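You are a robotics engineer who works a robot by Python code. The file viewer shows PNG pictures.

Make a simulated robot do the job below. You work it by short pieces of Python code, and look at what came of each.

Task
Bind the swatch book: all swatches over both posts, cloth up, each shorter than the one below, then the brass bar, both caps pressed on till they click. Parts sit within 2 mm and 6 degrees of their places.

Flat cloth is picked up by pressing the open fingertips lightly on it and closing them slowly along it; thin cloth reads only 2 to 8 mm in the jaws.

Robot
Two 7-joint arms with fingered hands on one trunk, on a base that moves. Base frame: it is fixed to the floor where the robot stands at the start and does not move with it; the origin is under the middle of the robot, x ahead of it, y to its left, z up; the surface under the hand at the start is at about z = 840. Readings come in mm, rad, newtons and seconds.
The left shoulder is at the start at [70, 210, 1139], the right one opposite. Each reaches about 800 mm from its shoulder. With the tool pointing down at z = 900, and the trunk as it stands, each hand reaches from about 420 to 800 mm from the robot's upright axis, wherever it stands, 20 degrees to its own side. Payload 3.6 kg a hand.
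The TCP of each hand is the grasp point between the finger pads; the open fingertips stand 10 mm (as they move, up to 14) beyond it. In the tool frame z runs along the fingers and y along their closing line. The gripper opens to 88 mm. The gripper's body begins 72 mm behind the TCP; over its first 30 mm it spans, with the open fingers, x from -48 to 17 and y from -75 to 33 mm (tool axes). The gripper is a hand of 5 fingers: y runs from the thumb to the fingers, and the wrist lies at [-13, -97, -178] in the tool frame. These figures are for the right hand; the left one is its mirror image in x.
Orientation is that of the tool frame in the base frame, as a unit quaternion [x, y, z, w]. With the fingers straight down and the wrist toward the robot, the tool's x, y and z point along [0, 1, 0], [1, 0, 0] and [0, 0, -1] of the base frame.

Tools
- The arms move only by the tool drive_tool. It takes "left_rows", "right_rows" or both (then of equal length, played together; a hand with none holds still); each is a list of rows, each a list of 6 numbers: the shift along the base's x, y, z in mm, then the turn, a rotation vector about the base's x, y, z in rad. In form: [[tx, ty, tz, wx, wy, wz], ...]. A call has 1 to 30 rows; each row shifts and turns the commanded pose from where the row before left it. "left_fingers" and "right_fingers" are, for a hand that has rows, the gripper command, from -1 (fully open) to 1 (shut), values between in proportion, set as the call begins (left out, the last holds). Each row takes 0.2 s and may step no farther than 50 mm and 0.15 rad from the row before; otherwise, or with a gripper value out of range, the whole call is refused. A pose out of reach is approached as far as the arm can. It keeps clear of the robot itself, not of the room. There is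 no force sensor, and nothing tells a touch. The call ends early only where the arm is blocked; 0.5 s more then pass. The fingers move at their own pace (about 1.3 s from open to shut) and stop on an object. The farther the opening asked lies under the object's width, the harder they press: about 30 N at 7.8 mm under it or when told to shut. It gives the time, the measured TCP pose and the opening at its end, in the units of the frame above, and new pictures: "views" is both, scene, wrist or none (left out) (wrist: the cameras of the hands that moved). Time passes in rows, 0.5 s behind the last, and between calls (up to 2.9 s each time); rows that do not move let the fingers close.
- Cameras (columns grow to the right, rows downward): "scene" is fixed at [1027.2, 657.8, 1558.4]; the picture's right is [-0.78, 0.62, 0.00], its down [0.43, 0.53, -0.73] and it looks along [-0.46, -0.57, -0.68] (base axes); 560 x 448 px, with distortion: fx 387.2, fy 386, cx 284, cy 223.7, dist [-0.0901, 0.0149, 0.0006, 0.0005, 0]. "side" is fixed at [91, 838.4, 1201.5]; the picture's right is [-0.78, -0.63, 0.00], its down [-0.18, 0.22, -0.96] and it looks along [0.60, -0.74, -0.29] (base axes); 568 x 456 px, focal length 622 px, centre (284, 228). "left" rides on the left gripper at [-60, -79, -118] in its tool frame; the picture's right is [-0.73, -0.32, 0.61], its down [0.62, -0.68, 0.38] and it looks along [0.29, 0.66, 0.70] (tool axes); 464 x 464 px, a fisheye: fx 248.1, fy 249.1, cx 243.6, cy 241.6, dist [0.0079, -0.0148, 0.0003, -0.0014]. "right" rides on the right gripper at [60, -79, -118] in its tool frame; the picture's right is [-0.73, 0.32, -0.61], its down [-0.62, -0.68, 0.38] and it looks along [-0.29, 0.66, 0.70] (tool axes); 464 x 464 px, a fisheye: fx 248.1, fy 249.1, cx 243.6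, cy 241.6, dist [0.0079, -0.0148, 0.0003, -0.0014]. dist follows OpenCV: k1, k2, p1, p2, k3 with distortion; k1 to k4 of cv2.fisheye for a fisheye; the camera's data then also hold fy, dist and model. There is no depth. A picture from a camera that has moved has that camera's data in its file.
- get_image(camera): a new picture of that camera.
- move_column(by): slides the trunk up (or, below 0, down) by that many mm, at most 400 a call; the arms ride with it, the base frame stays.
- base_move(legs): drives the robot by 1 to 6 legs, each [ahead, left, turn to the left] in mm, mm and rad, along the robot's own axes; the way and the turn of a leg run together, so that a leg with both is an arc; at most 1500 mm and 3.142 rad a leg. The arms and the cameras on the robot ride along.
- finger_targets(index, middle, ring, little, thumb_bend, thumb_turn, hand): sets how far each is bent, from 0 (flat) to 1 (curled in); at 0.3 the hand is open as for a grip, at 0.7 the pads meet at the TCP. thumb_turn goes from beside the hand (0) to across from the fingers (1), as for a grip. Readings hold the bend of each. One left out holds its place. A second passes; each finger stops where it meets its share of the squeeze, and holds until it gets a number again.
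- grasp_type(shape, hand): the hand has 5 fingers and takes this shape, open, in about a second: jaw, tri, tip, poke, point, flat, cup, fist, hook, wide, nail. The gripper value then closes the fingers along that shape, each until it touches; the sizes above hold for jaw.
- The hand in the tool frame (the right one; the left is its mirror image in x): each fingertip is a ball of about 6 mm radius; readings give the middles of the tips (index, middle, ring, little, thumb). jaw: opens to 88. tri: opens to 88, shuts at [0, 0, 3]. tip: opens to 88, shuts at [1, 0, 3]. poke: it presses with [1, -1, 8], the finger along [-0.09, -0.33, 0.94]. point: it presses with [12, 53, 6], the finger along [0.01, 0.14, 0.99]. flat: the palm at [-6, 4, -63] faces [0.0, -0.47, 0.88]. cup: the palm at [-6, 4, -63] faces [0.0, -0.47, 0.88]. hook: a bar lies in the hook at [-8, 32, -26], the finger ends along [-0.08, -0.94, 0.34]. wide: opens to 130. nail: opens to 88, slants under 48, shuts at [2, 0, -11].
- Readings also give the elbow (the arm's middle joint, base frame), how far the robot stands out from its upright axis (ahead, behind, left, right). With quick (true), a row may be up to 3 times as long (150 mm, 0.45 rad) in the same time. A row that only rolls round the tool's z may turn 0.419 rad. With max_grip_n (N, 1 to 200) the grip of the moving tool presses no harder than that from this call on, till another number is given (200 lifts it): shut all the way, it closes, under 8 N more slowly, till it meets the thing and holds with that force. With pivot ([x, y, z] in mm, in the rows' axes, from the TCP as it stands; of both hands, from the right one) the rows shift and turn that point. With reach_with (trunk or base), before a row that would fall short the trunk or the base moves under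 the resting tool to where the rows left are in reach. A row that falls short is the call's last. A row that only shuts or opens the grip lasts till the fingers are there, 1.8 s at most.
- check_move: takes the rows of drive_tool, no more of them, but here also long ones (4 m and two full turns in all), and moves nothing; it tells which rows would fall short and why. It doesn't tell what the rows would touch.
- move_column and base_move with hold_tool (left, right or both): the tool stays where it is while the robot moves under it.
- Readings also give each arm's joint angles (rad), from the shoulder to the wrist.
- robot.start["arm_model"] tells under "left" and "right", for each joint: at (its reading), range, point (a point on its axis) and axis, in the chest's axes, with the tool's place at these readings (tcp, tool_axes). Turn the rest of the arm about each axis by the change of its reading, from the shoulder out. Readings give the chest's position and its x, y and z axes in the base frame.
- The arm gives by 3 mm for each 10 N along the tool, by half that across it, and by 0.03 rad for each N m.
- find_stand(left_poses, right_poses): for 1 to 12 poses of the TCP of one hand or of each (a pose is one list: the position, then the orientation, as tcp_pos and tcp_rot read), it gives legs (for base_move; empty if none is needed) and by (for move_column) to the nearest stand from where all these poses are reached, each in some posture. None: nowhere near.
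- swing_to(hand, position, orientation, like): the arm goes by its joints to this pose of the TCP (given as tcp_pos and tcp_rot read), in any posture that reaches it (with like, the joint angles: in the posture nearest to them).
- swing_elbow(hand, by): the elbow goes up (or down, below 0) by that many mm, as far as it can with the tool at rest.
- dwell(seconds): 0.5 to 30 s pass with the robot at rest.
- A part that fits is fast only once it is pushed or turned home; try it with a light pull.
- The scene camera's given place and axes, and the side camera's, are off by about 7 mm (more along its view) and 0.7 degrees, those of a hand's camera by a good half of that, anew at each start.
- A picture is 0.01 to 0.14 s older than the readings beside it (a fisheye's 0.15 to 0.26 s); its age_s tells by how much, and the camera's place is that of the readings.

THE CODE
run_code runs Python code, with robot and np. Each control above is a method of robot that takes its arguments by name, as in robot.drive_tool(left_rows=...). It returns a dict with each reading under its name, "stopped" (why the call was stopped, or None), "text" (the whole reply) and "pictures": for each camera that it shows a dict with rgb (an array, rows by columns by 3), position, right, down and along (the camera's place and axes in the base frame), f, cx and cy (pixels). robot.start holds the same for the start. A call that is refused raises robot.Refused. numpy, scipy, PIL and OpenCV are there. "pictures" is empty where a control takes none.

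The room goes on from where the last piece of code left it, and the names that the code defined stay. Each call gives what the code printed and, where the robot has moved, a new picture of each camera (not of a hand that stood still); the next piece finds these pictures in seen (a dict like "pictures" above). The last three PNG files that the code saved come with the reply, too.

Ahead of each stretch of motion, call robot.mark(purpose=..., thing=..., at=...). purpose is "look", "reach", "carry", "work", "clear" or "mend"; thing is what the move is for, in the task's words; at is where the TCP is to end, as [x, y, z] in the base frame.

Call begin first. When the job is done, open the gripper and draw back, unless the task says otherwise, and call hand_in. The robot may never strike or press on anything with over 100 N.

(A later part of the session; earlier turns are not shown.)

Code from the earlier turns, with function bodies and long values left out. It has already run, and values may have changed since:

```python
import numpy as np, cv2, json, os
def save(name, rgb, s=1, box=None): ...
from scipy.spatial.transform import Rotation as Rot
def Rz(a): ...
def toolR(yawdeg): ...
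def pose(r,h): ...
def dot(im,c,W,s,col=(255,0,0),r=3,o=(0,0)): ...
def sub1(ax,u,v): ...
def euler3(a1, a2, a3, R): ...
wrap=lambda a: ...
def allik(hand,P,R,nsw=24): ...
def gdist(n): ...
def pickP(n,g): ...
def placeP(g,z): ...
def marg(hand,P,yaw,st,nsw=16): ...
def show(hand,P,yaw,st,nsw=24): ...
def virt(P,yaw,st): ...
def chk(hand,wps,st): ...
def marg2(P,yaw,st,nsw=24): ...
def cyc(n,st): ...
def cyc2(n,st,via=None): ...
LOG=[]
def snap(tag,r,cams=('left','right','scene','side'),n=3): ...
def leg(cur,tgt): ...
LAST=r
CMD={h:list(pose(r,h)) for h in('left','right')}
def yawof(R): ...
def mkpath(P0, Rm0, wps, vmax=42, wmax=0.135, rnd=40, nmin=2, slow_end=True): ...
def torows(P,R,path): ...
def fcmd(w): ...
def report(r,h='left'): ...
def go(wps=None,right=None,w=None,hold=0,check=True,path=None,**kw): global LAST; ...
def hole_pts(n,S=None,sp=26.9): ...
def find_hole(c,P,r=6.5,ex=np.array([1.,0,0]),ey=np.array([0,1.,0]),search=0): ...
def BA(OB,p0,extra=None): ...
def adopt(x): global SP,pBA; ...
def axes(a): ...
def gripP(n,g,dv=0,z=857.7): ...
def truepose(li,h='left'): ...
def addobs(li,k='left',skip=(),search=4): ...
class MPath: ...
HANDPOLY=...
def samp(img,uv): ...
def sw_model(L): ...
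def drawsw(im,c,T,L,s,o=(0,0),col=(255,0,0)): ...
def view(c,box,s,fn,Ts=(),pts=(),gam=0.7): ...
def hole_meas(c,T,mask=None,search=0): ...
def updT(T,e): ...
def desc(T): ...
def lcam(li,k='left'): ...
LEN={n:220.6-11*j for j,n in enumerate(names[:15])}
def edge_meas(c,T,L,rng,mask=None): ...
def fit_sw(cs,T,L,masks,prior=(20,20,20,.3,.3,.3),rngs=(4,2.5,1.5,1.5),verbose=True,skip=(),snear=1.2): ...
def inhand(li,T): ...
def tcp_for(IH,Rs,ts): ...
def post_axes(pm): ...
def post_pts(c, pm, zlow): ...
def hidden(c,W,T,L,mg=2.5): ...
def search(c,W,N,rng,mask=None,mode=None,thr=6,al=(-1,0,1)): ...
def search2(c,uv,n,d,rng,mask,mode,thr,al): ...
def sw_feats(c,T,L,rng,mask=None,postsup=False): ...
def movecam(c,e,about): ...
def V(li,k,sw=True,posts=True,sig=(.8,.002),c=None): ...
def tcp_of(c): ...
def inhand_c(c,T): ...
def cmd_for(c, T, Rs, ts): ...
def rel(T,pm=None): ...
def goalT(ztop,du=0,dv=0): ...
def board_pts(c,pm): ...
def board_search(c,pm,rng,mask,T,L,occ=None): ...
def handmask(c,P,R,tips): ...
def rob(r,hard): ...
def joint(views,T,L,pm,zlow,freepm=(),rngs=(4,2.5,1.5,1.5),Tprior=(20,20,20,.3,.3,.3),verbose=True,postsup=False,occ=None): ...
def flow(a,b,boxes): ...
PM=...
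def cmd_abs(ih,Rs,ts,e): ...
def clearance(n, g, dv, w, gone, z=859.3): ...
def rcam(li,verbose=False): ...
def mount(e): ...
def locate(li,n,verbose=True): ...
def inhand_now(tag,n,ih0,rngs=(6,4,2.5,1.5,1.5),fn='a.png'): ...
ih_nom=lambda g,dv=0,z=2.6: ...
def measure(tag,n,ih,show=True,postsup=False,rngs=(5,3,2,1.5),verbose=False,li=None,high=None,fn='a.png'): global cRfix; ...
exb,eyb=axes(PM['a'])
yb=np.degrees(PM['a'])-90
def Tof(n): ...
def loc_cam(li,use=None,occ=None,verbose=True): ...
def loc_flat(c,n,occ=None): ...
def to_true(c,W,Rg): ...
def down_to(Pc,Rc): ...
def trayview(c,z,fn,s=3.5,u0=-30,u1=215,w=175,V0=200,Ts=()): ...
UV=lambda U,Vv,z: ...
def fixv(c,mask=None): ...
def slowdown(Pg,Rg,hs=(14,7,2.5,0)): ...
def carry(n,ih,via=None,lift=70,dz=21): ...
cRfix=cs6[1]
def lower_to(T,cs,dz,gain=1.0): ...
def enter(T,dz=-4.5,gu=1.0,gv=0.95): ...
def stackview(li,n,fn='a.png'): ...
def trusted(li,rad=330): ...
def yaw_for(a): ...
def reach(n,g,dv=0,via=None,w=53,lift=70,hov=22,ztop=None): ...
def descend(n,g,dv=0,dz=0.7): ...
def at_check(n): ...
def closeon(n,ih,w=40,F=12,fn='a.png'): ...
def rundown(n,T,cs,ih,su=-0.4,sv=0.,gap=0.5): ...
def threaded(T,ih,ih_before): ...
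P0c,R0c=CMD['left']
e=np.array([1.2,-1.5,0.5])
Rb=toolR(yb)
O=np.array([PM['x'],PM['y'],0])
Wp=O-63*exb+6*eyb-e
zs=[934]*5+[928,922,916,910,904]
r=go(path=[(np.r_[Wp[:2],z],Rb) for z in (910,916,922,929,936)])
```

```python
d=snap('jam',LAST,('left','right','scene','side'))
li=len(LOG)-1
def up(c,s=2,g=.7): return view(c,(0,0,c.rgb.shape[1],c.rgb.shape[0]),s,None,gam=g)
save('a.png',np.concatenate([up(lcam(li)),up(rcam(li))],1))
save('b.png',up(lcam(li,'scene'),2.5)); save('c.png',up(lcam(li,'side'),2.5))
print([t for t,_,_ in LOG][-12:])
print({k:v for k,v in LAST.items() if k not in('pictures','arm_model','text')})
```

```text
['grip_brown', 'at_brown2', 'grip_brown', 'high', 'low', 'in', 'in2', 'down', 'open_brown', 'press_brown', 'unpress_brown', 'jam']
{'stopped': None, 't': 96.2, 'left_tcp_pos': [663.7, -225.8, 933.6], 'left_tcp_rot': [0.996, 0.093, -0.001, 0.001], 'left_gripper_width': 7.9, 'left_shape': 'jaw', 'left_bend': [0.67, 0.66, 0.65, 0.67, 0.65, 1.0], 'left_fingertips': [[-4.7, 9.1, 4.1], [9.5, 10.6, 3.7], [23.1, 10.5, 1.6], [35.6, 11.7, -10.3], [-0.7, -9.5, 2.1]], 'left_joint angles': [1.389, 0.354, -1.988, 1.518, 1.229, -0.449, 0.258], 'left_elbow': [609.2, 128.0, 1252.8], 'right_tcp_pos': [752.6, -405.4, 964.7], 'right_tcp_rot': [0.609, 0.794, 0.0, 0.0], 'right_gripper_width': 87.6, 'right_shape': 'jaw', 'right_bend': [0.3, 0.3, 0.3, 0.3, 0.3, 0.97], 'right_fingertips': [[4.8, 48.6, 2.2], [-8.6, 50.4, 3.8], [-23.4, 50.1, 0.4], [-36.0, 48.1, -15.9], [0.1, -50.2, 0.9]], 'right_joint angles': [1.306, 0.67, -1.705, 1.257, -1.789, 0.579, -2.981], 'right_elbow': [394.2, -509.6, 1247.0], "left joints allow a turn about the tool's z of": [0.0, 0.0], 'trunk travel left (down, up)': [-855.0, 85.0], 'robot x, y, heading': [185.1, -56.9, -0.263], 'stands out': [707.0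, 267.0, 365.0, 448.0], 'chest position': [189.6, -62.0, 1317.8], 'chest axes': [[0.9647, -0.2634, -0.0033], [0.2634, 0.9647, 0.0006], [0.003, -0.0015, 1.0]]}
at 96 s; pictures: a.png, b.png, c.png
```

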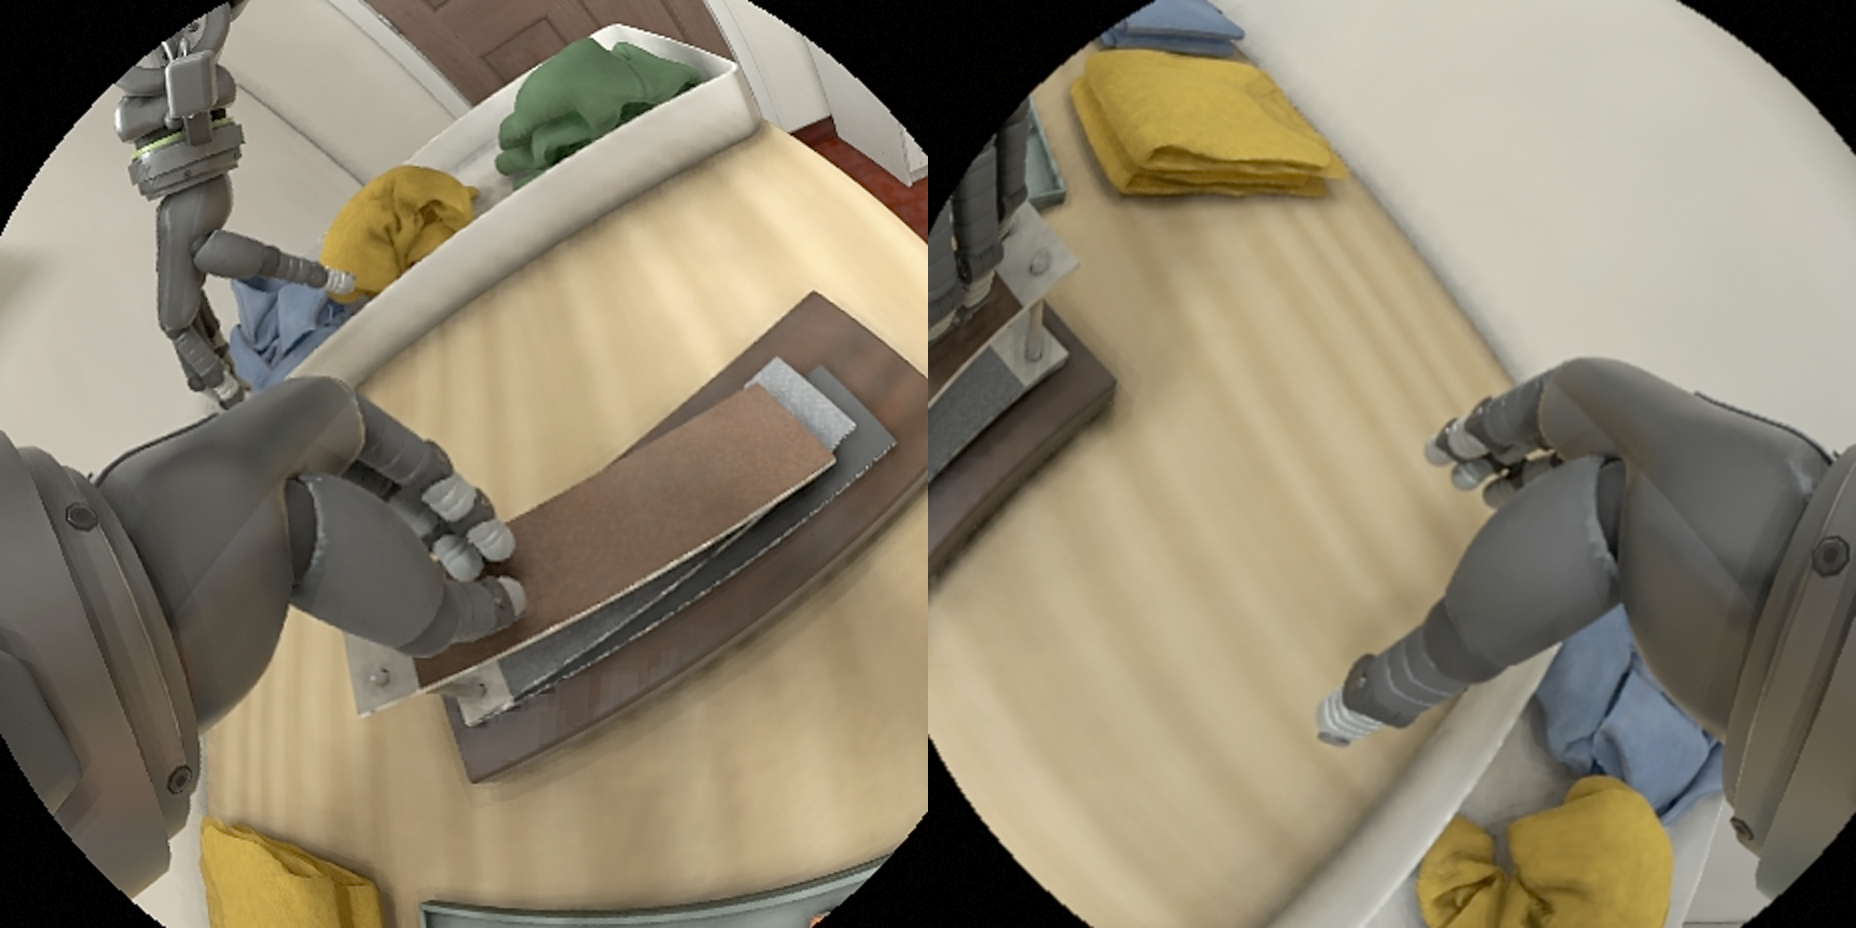

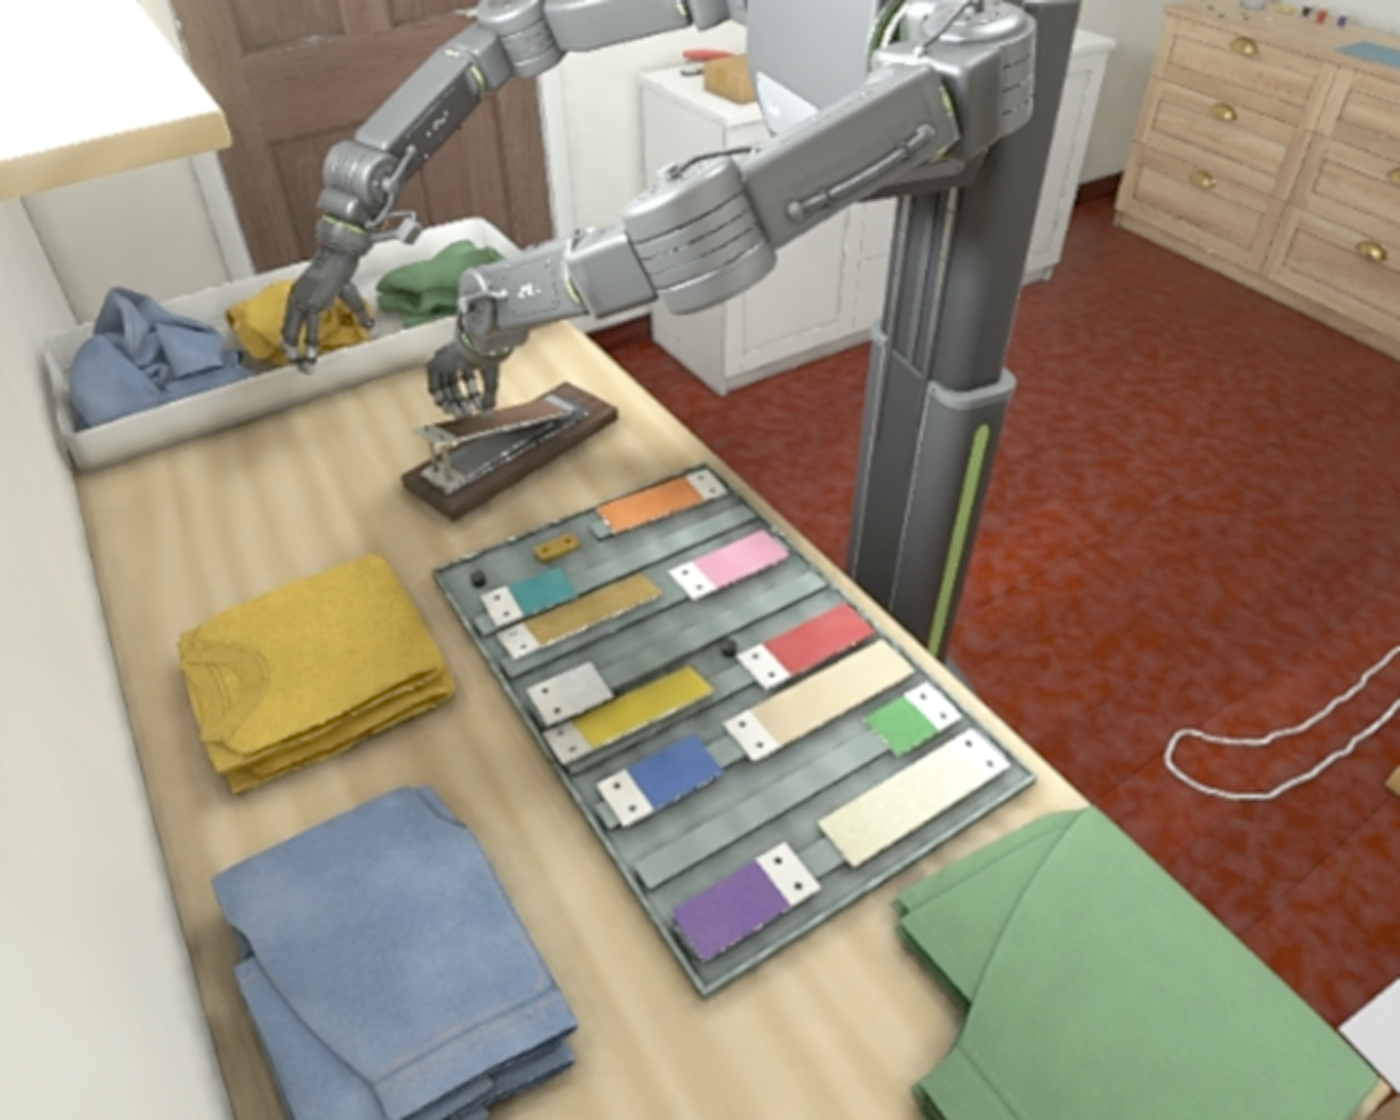

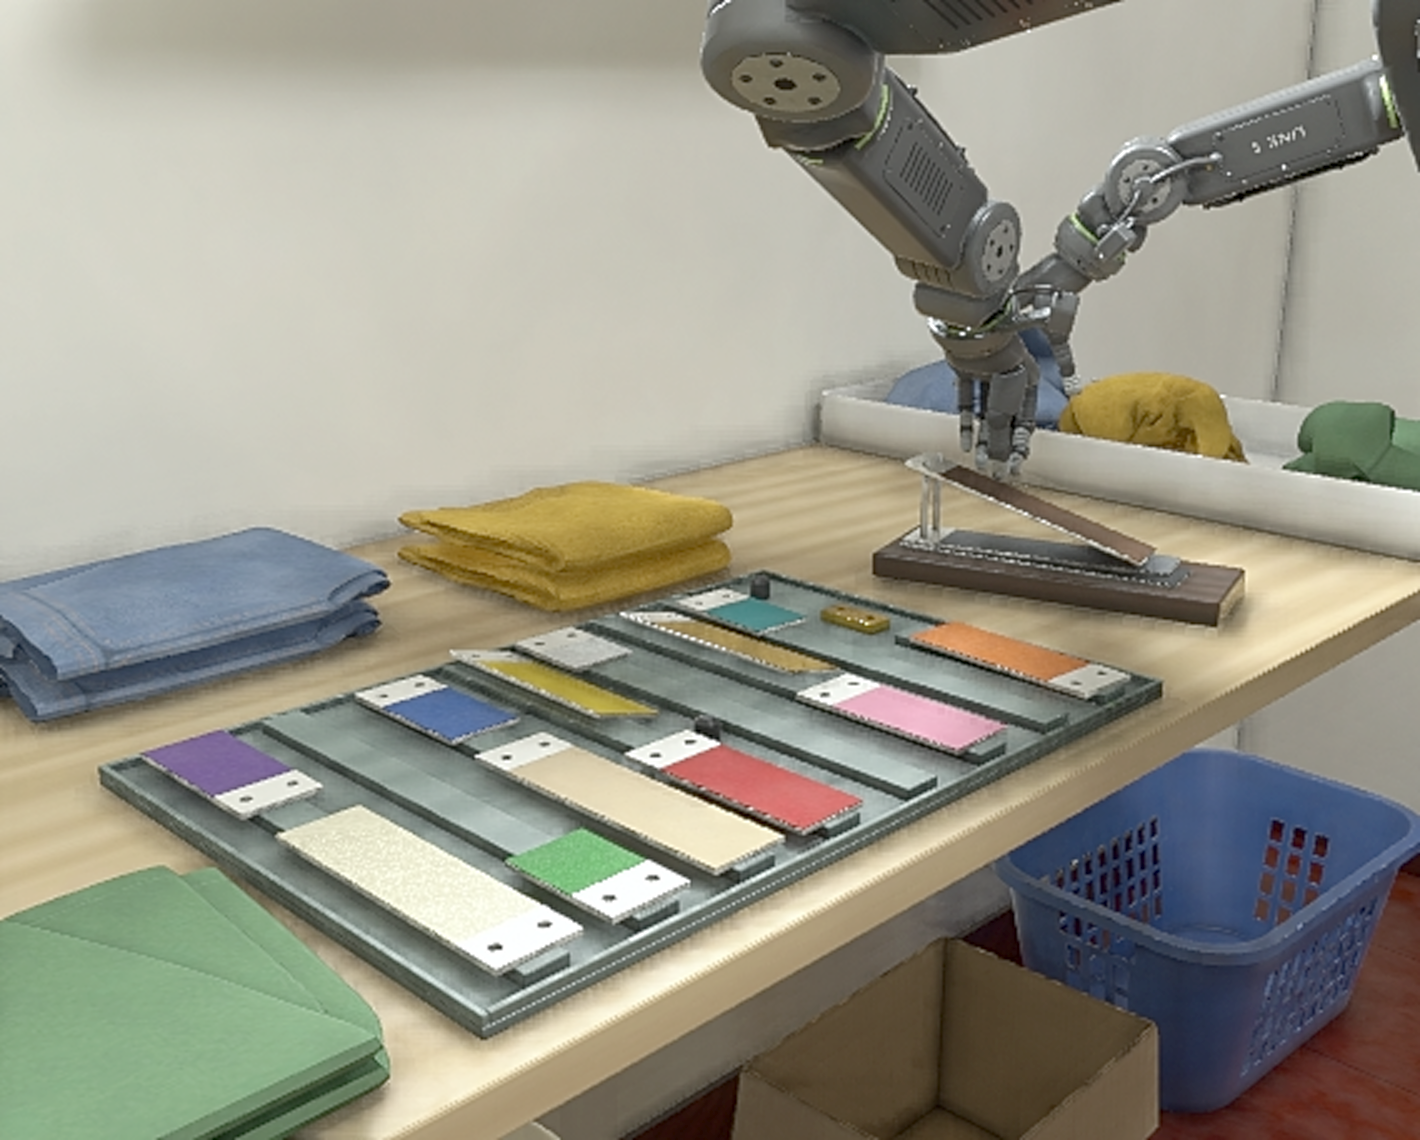

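```python
def Ry(a): return Rot.from_rotvec([0,a,0]).as_matrix()
def Rx(a): return Rot.from_rotvec([a,0,0]).as_matrix()
def relT(du,dv,dz,yaw,pitch,roll):
    return (Rz(PM['a']+np.radians(yaw))@Ry(-np.radians(pitch))@Rx(np.radians(roll)),np.array([PM['x'],PM['y'],PM['zt']+dz])+du*exb+dv*eyb)
li=len(LOG)-1; n='brown'
T=relT(-.5,0,-5,0,19,0); print(rel(T))
c=lcam(li); P,R=tcp_of(c)
vr=V(li,'right',c=rcam(li),sig=(.1,.0002),posts=False); vr['mask']=handmask(vr['c'],P,R,LOG[li][1]['left_fingertips']); vr['board']=False
vl=V(li,'left',sig=(1,.0015),posts=False)
m=handmask(c,P,R,LOG[li][1]['left_fingertips']); m.m|=HANDPOLY.m; vl['mask']=m
T,cs,_=joint([vl,vr],T,LEN[n],PM,880,postsup=True,rngs=(6,4,2.5,1.5,1.5))
print(rel(T).round(2)); TB=T
tips=[A+[0,0,PM['zt']] for A in post_axes(PM)]
save('a.png',view(cs[0],(150,140,464,400),4,None,[(T,LEN[n])],tips))
save('b.png',np.concatenate([view(cs[1],(0,80,100,230),7,None,[(T,LEN[n])],tips),view(cs[1],(0,80,100,230),7,None)],1))
print('track',(tcp_of(cs[0])[0]-CMD['left'][0]).round(2), cRfix.pos)
```

```text
[-0.5  0.  -5.  -0.  19.   0. ]
  view 0 shift [ 2.15 -1.71 -0.35] [-1.3 -0.7  1.5] {0: (45, 0.02), 1: (42, 0.0), 2: (10, 0.03), 4: (18, 0.07), 6: (54, 0.0)} posts  board (59, 0.1)
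  view 1 shift [ 0.02 -0.04 -0.01] [-0. -0. -0.] {1: (18, 0.06), 2: (22, 0.04), 3: (12, -0.16), 7: (25, 0.08)} posts  board 
  sigma [0.16 0.21 0.3 ] [0.22 0.17 0.1 ] {}
[-1.41 -0.06 -5.42 -0.2  16.5   2.66]
track [ 1.29 -0.23 -1.89] [ 661.94  -372.933 1078.822]
at 96 s; pictures: a.png, b.png
```

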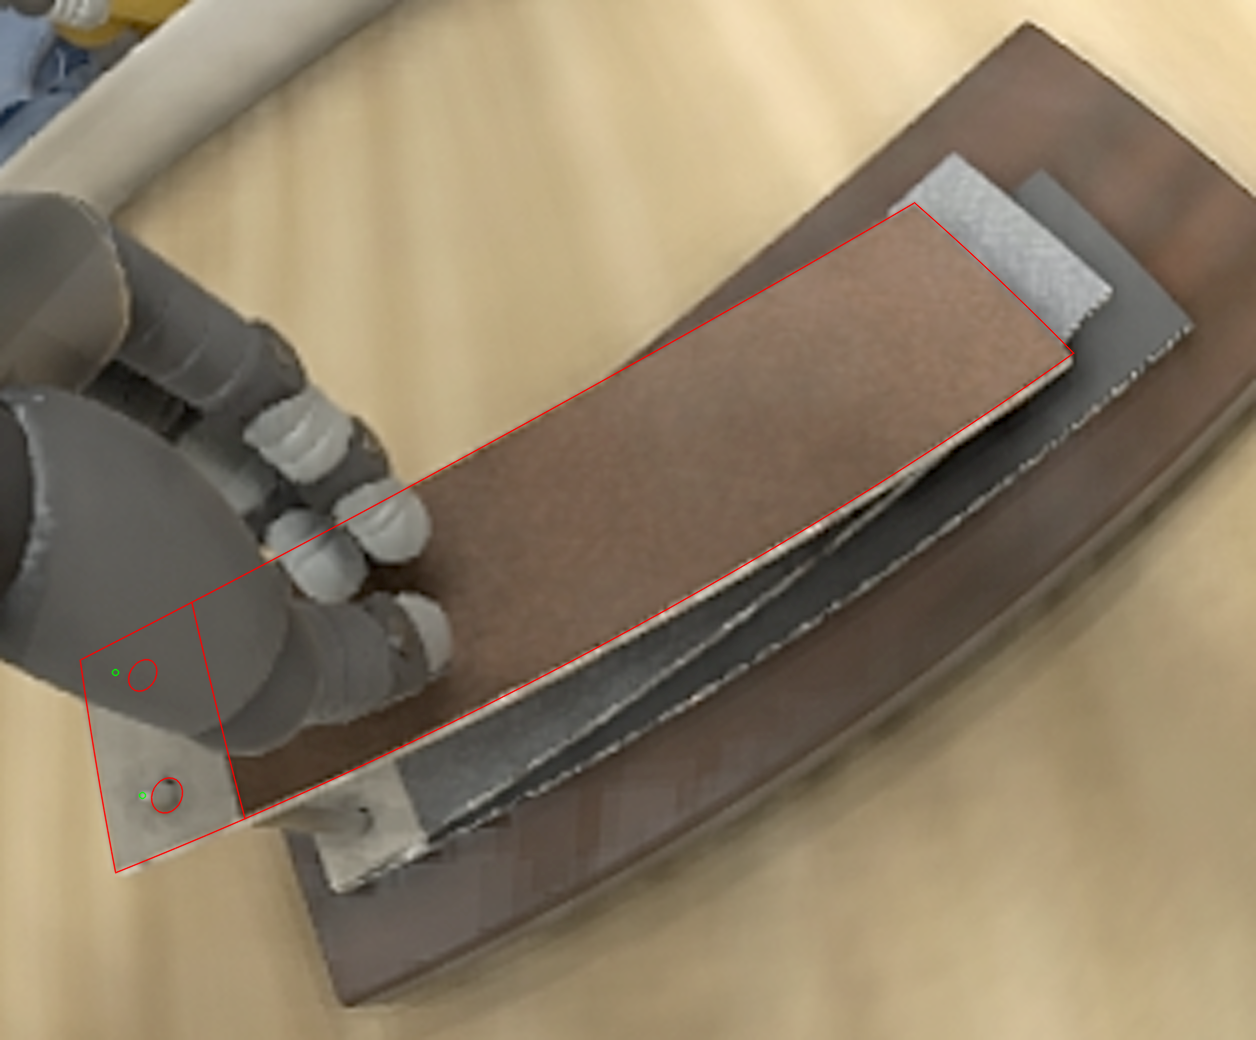

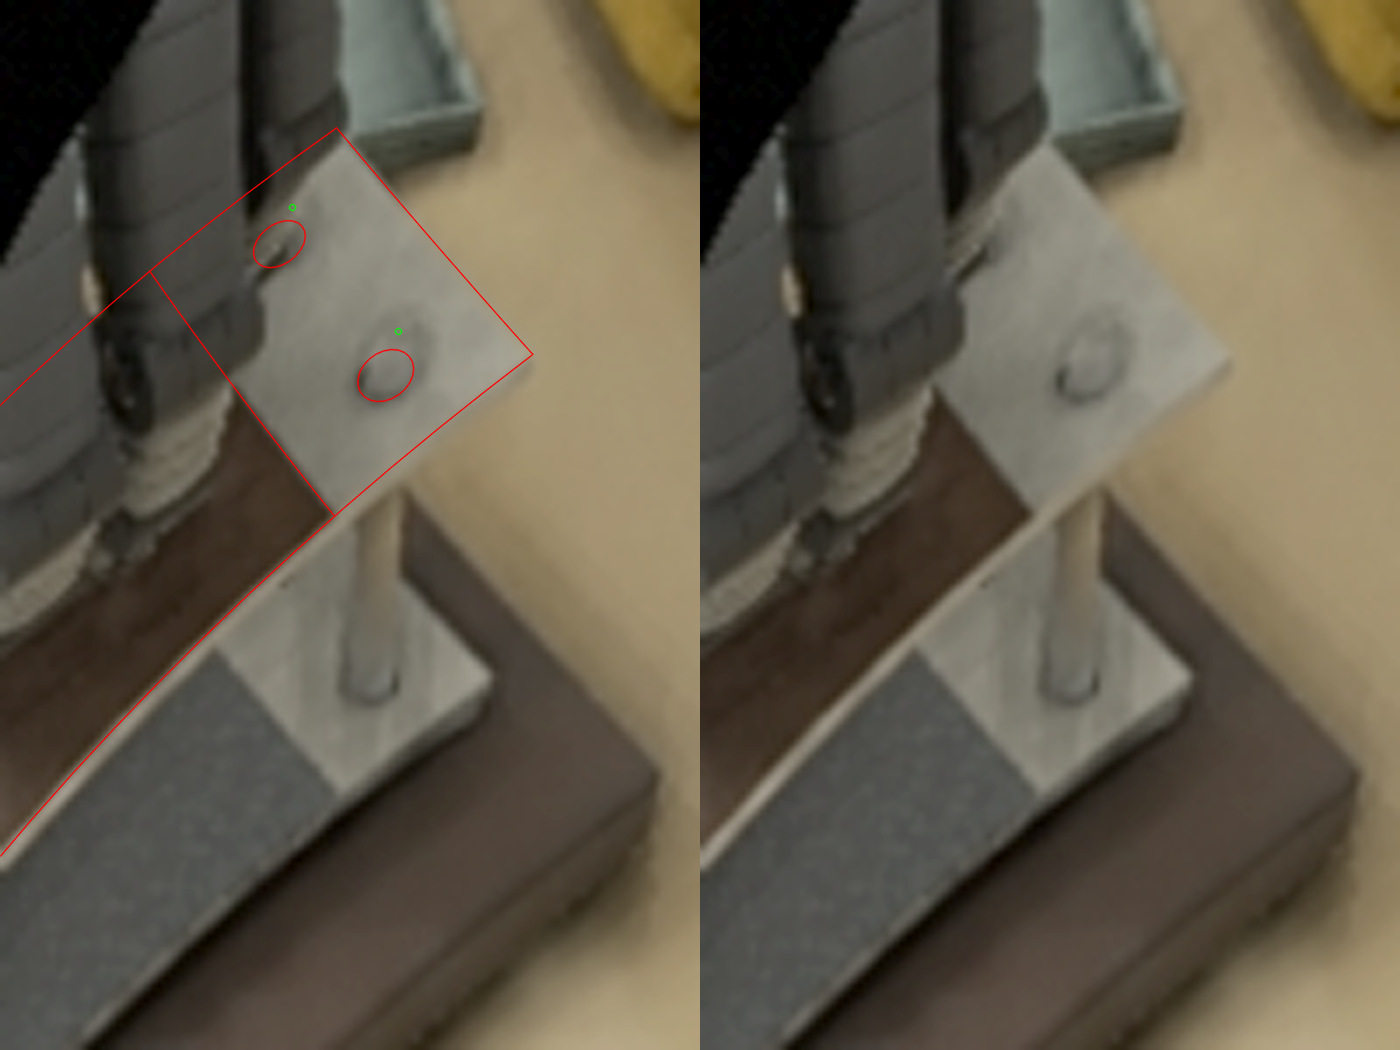

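```python
li=len(LOG)-1; c=lcam(li); PR,RR=pose(LOG[li][1],'right')
ys=np.arange(-110,80,.2); zs=np.arange(-150,25,.2)
outs=[]
for x0 in (5,):
    Y,Z=np.meshgrid(ys,zs); W=PR+np.stack([np.full(Y.shape,x0),Y,Z],-1).reshape(-1,3)@RR.T
    uv=c.proj(W).reshape(*Y.shape,2).astype(np.float32); im=cv2.remap(np.ascontiguousarray(c.rgb),uv[...,0],uv[...,1],cv2.INTER_CUBIC); im=np.clip(255*(im/255.)**.7,0,255).astype(np.uint8).copy()
    for y in (-16.6,16.6): cv2.line(im,(int((y+110)*5),0),(int((y+110)*5),im.shape[0]),(255,0,0),1)
    for z in range(-100,1,10): cv2.line(im,(int(90*5),int((z+150)*5)),(int(130*5),int((z+150)*5)),(0,255,0),1); cv2.putText(im,str(z),(5,int((z+150)*5)),0,.5,(255,0,0))
    outs.append(im)
save('a.png',np.concatenate(outs,1)); print(RR.T@(c.pos-PR))
def handpose(T,g,dv=0,depth=1.6,roll=True):
    # true TCP pose for gripping a swatch at pose T
    Rh=T[0]@np.diag([1.,-1,-1]); return T[1]+T[0]@np.array([-g,dv,depth]),Rh
Pg,Rg=handpose(relT(-1,0,-5.4,-.2,16.5,1.5),22); print(Pg,Rg.round(3), toolR(-79.46).round(3))
path=mkpath(*CMD['left'],[(CMD['left'][0]+[0,0,14],CMD['left'][1]),(Pg-22*Rg[:,2],Rg),(Pg,Rg),(Pg+[0,0,7],toolR(-79.46)),(np.r_[Pg[:2],880],toolR(-79.46))])
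print(robot.check_move(left_rows=torows(*CMD['left'],path))['text'])
```

```text
[284.679 -95.736 -87.992]
[ 704.478 -225.257  923.283] [[ 0.943  0.187  0.275]
 [ 0.172 -0.982  0.077]
 [ 0.284 -0.025 -0.958]] [[ 0.983  0.183  0.   ]
 [ 0.183 -0.983  0.   ]
 [ 0.     0.    -1.   ]]
every row is in reach
left fingertips at the last pose, as now bent (base frame): [[702.0, -236.0, 875.0], [716.0, -235.0, 875.0], [730.0, -233.0, 878.0], [742.0, -232.0, 889.0], [703.0, -217.0, 877.0]]
at 96 s; pictures: scene, side, a.png
```

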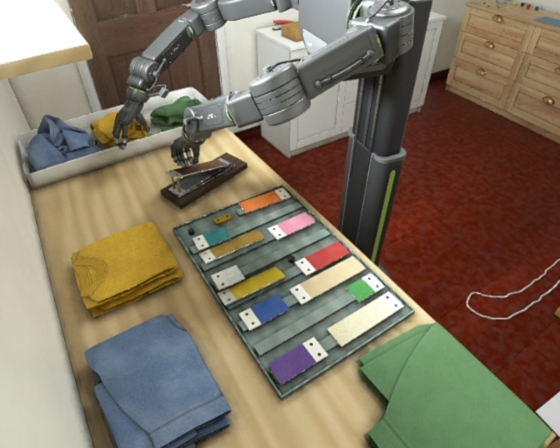

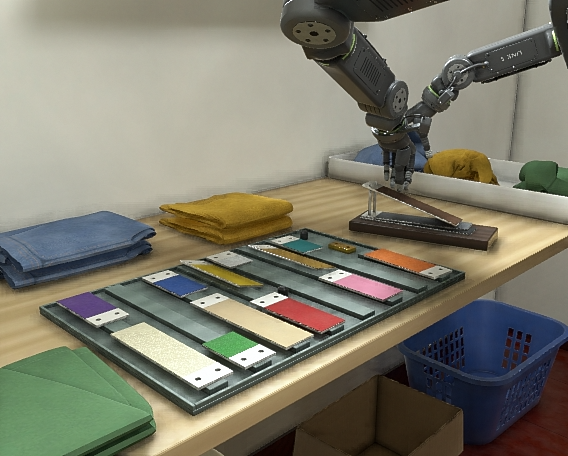

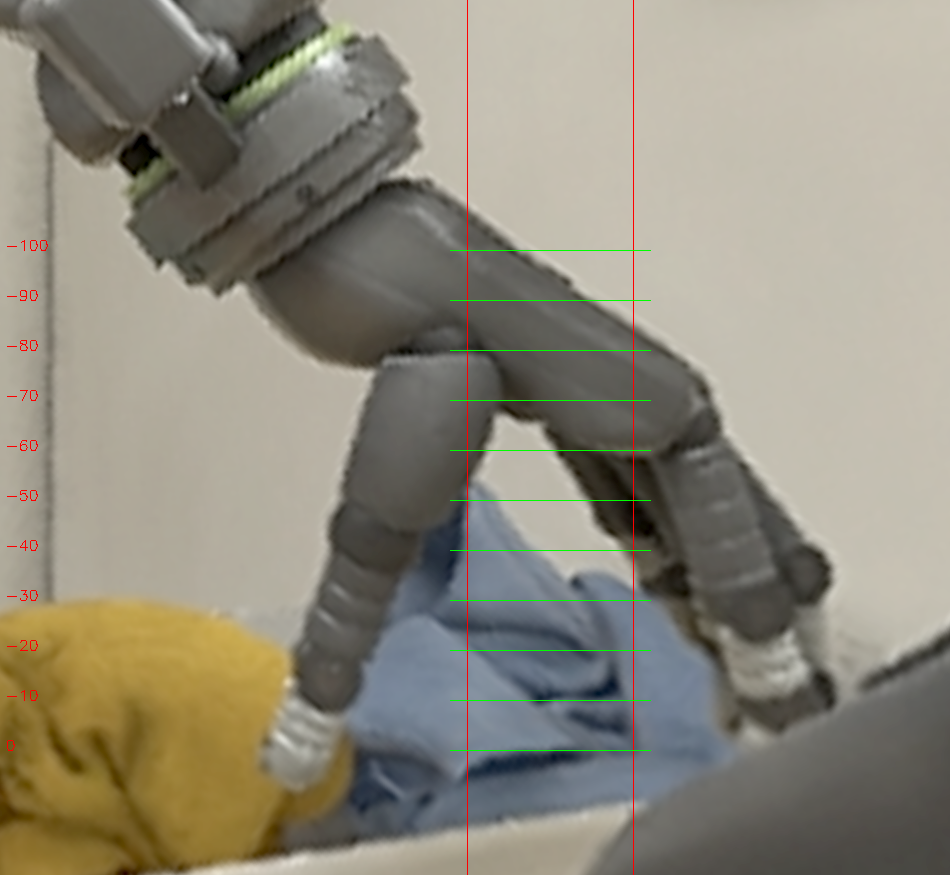

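```python
G0=28
Pg,Rg=handpose(relT(-1,0,-5.4,-.2,16.5,1.5),G0)
robot.mark(purpose='mend',thing='brown swatch jammed at the top of the posts',at=[float(v) for v in Pg])
e0=np.array([1.3,-.2,-1.0])
r=go([(CMD['left'][0]+[6,1,9],Rot.from_rotvec(.4*Rot.from_matrix(Rg@CMD['left'][1].T).as_rotvec()).as_matrix()@CMD['left'][1]),(Pg-22*Rg[:,2]-e0,Rg),(Pg-12*Rg[:,2]-e0,Rg)],w=56,vmax=20,wmax=.09,rnd=10)
def meas2(tag,n,T,postsup=True,rngs=(5,3,2,1.5),li=None,show=True,useR=True,verbose=True):
    if li is None: snap(tag,LAST,('left','right','side')); li=len(LOG)-1
    c=lcam(li); P,R=tcp_of(c)
    vl=V(li,'left',sig=(1.2,.0015),posts=False); vs=[vl]
    if useR:
        vr=V(li,'right',c=rcam(li),sig=(.1,.0002),posts=False); vr['mask']=handmask(vr['c'],P,R,LOG[li][1]['left_fingertips']); vr['board']=False; vs.append(vr)
    T,cs,_=joint(vs,T,LEN[n],PM,880,postsup=postsup,rngs=rngs,verbose=verbose)
    P,R=tcp_of(cs[0]); ih=inhand_c(cs[0],T); e=np.r_[P-CMD['left'][0],Rot.from_matrix(R@CMD['left'][1].T).as_rotvec()*1e3]
    print(tag,'rel',rel(T).round(2),'| track uvz',np.round([e[:3]@exb,e[:3]@eyb,e[2]],2),e[3:].round(1),'| inhand',ih[1].round(2),np.degrees([ih[0][1,0],ih[0][2,0],ih[0][2,1]]).round(2),'at grip y,z',(ih[1]-ih[1][0]*ih[0][:,0])[1:].round(2))
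    if show:
        tips=[A+[0,0,PM['zt']] for A in post_axes(PM)]
        a=view(cs[0],(150,170,464,400),4,None,[(T,LEN[n])],tips); b=view(rcam(li),(0,80,100,233),6,None,[(T,LEN[n])],tips); b=np.pad(b,((0,2),(0,0),(0,0)))
        save('a.png',np.concatenate([a,b],1))
    return T,cs,ih
T,cs,IH=meas2('pre_brown','brown',TB)
```

```text
t=97.8 left pos [ 692.5 -228.6  932.9] cmd [ 694.22 -227.01  934.08] yaw -79.10/-79.24 zaxis [0.271 0.079] w 57.1 stopped None
  view 0 shift [ 0.82 -0.37  0.95] [-0.5  2.5  2.2] {0: (58, -0.13), 1: (67, 0.01), 3: (11, -0.14), 4: (16, -0.5), 6: (59, -0.04)} posts  board (72, 0.17)
  view 1 shift [-0.02  0.06  0.04] [ 0.  0. -0.] {1: (6, -0.64), 7: (8, -0.72)} posts  board 
  sigma [0.45 0.3  0.45] [0.24 0.23 0.18] {}
pre_brown rel [ 0.73 -0.24 -4.79 -0.94 15.48  3.65] | track uvz [-0.52 -0.1   1.38] [-0.2  5.9  4.6] | inhand [30.94  0.79 16.08] [ 0.97  0.66 -1.96] at grip y,z [ 0.26 15.73]
at 98 s; pictures: scene, left, side, a.png
```

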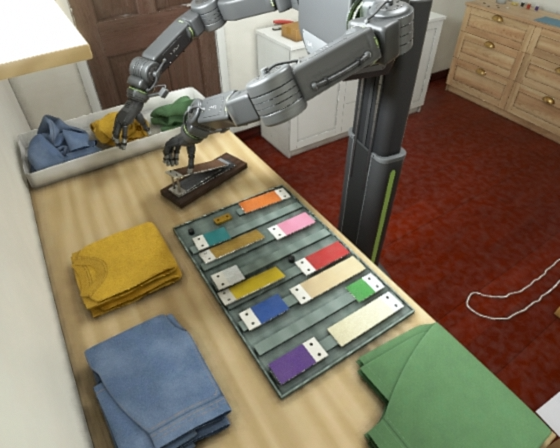

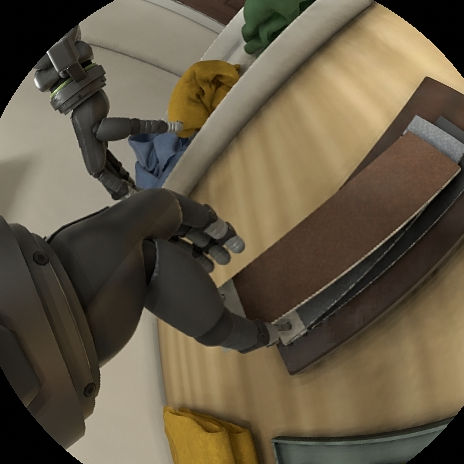

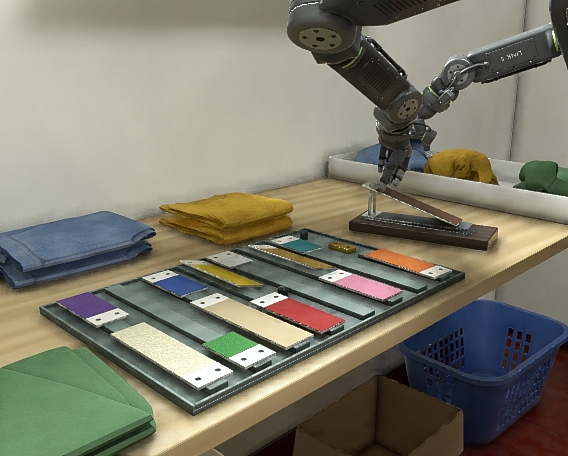

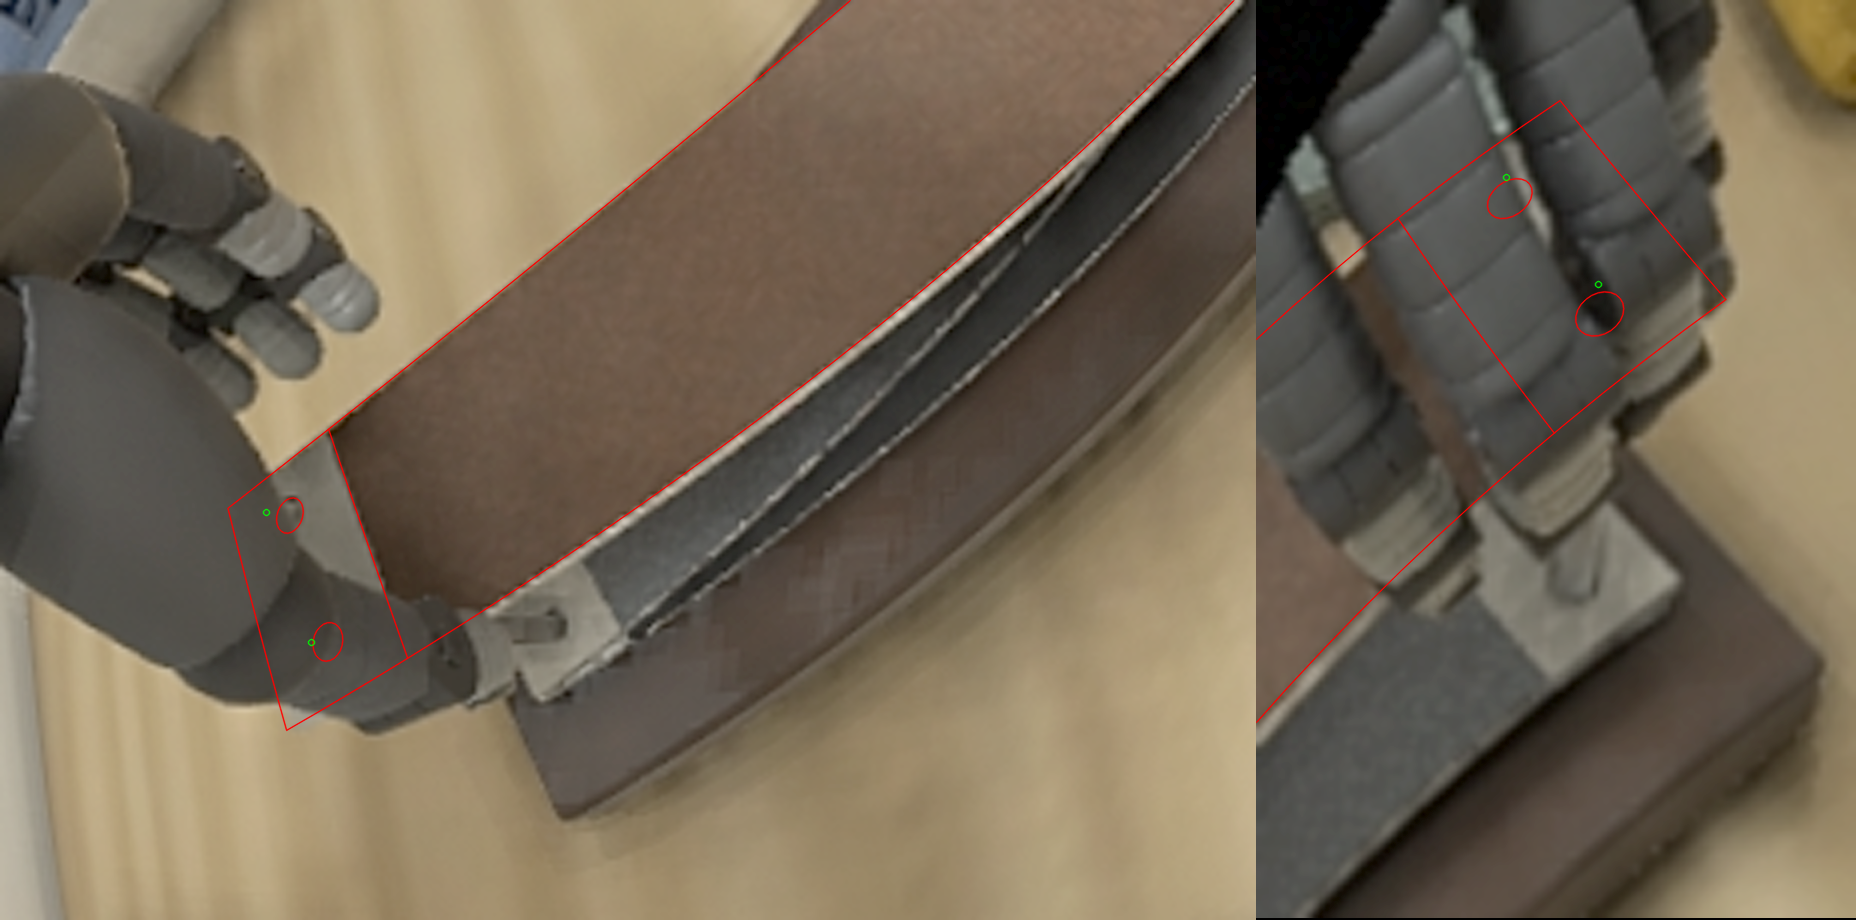

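```python
l1=len(LOG)-1; l0=l1-1; n='brown'
c=lcam(l0); P,R=tcp_of(c)
vr=V(l0,'right',c=rcam(l0),sig=(.1,.0002),posts=False); vr['mask']=handmask(vr['c'],P,R,LOG[l0][1]['left_fingertips']); vr['board']=False
v0=V(l0,'left',sig=(1.2,.0015),posts=False); m=handmask(c,P,R,LOG[l0][1]['left_fingertips']); m.m|=HANDPOLY.m; v0['mask']=m
v1=V(l1,'left',sig=(1.2,.0015),posts=False)
T,cs,_=joint([v1,v0,vr],TB,LEN[n],PM,880,postsup=True,rngs=(4,2.5,1.5,1.5))
ih=inhand_c(cs[0],T); print(rel(T).round(2),ih[1].round(2),np.degrees([ih[0][1,0],ih[0][2,0],ih[0][2,1]]).round(2),'at grip',(ih[1]-ih[1][0]*ih[0][:,0])[1:].round(2),'track',(tcp_of(cs[0])[0]-CMD['left'][0]).round(2))
def featview(c,T,L,mask,box,s,postsup=True,rng=2):
    im=view(c,box,s,None,[(T,L)]); F=sw_feats(c,T,L,rng,mask,postsup)
    for m_,t in zip(F['m'],F['tag']): cv2.circle(im,(int((m_[0]-box[0]+.5)*s),int((m_[1]-box[1]+.5)*s)),2,(0,255,0) if t<6 else (0,255,255),-1)
    return im
save('a.png',featview(cs[0],T,LEN[n],HANDPOLY,(190,100,464,380),5))
TB=T; csB=cs
```

```text
view 0 shift [ 0.17 -0.64  0.08] [-1.   2.6  4.2] {0: (59, -0.05), 1: (69, 0.03), 3: (11, -1.21), 4: (20, -0.45), 6: (59, -0.03)} posts  board (74, 0.25)
  view 1 shift [ 2.01 -1.41 -0.24] [-1.9 -0.9  2.1] {0: (45, 0.08), 1: (42, -0.0), 2: (10, 0.05), 4: (18, 0.22), 6: (54, 0.04)} posts  board (62, 0.18)
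  view 2 shift [ 0.08 -0.    0.05] [ 0.  -0.  -0.1] {1: (18, 0.04), 2: (22, 0.06), 3: (12, -0.08), 7: (22, -0.02)} posts  board 
  sigma [0.14 0.15 0.21] [0.16 0.11 0.08] {}
[-1.06  0.04 -5.68 -0.36 16.15  2.78] [29.88  0.41 15.8 ] [ 0.51 -0.01 -1.22] at grip [ 0.15 15.81] track [-1.14 -0.48  0.51]
at 98 s; pictures: a.png
```

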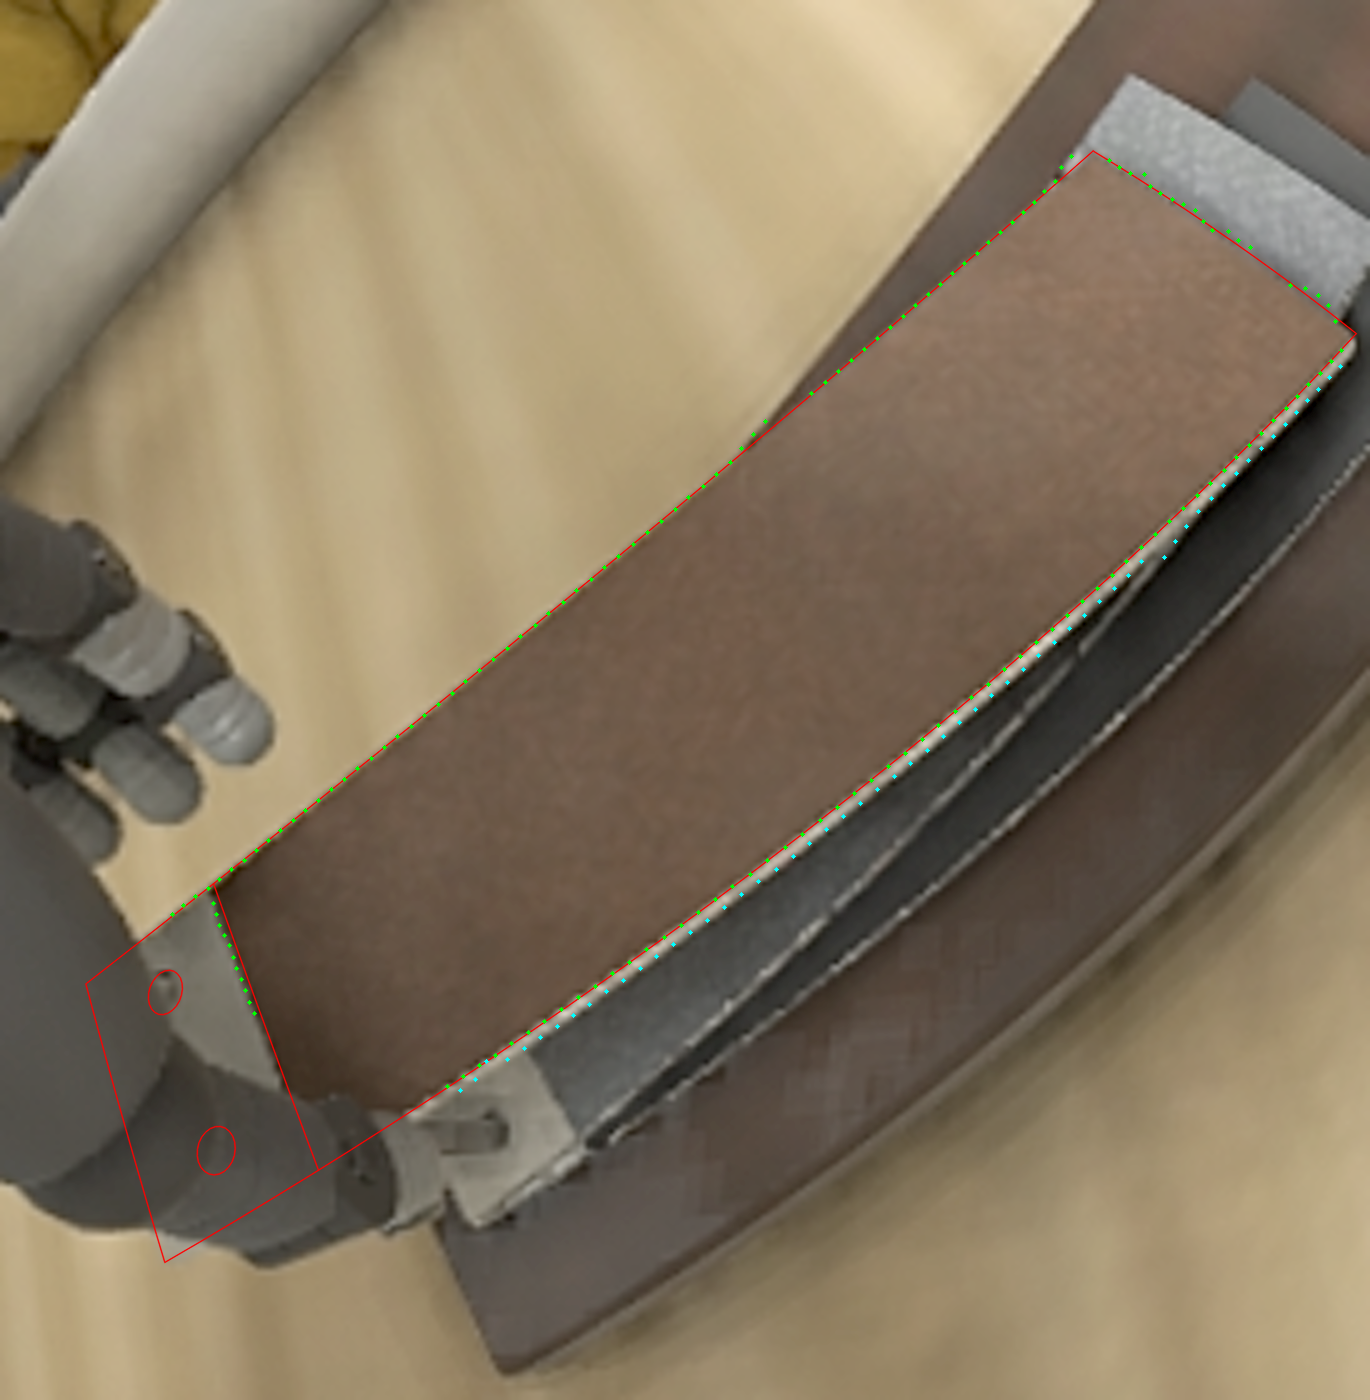

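```python
P0c,R0c=CMD['left']
r=go(path=[(P0c+R0c[:,2]*14.0*f+R0c[:,0]*1.0*f,R0c) for f in (.35,.68,.9,1)])
def handloc(tag,T,n,li=None,sig=(1.2,.0015)):
    # where the hand is, with the swatch known to rest at T
    if li is None: snap(tag,LAST,('left','right','side')); li=len(LOG)-1
    T2,cs,_=joint([V(li,'left',sig=sig,posts=False)],T,LEN[n],PM,880,postsup=True,rngs=(4,2.5,1.5,1.5),Tprior=(.4,.3,.3,.004,.004,.004))
    ih=inhand_c(cs[0],T2); print(tag,rel(T2).round(2),'inhand',ih[1].round(2),np.degrees([ih[0][1,0],ih[0][2,0],ih[0][2,1]]).round(2),'at grip',(ih[1]-ih[1][0]*ih[0][:,0])[1:].round(2),'track',(tcp_of(cs[0])[0]-CMD['left'][0]).round(2))
    save('a.png',featview(cs[0],T2,LEN[n],HANDPOLY,(190,80,464,380),4)); return T2,cs,ih
T,cs,IH=handloc('at_brown3',TB,'brown'); print(LAST['left_fingertips'])
```

```text
t=99.1 left pos [ 699.8 -226.8  919.7] cmd [ 699.01 -225.76  920.95] yaw -79.10/-79.24 zaxis [0.273 0.079] w 57.1 stopped None
  view 0 shift [-0.68  1.2   0.64] [-0.6  1.9  1.9] {0: (56, -0.12), 1: (53, -0.0), 4: (19, 0.02), 6: (56, 0.01)} posts  board (41, 0.19)
  sigma [0.31 0.21 0.26] [0.18 0.13 0.12] {}
at_brown3 [-1.36  0.1  -5.48 -0.59 15.84  2.68] inhand [28.39  0.44  0.91] [ 0.62  0.42 -1.04] at grip [0.14 0.71] track [-0.83 -0.19 -0.1 ]
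[[-4.9, 32.8, 4.2], [9.3, 33.2, 4.4], [23.6, 34.5, -0.1], [34.7, 33.0, -10.1], [-0.3, -35.0, 2.5]]
at 99 s; pictures: scene, left, side, a.png
```

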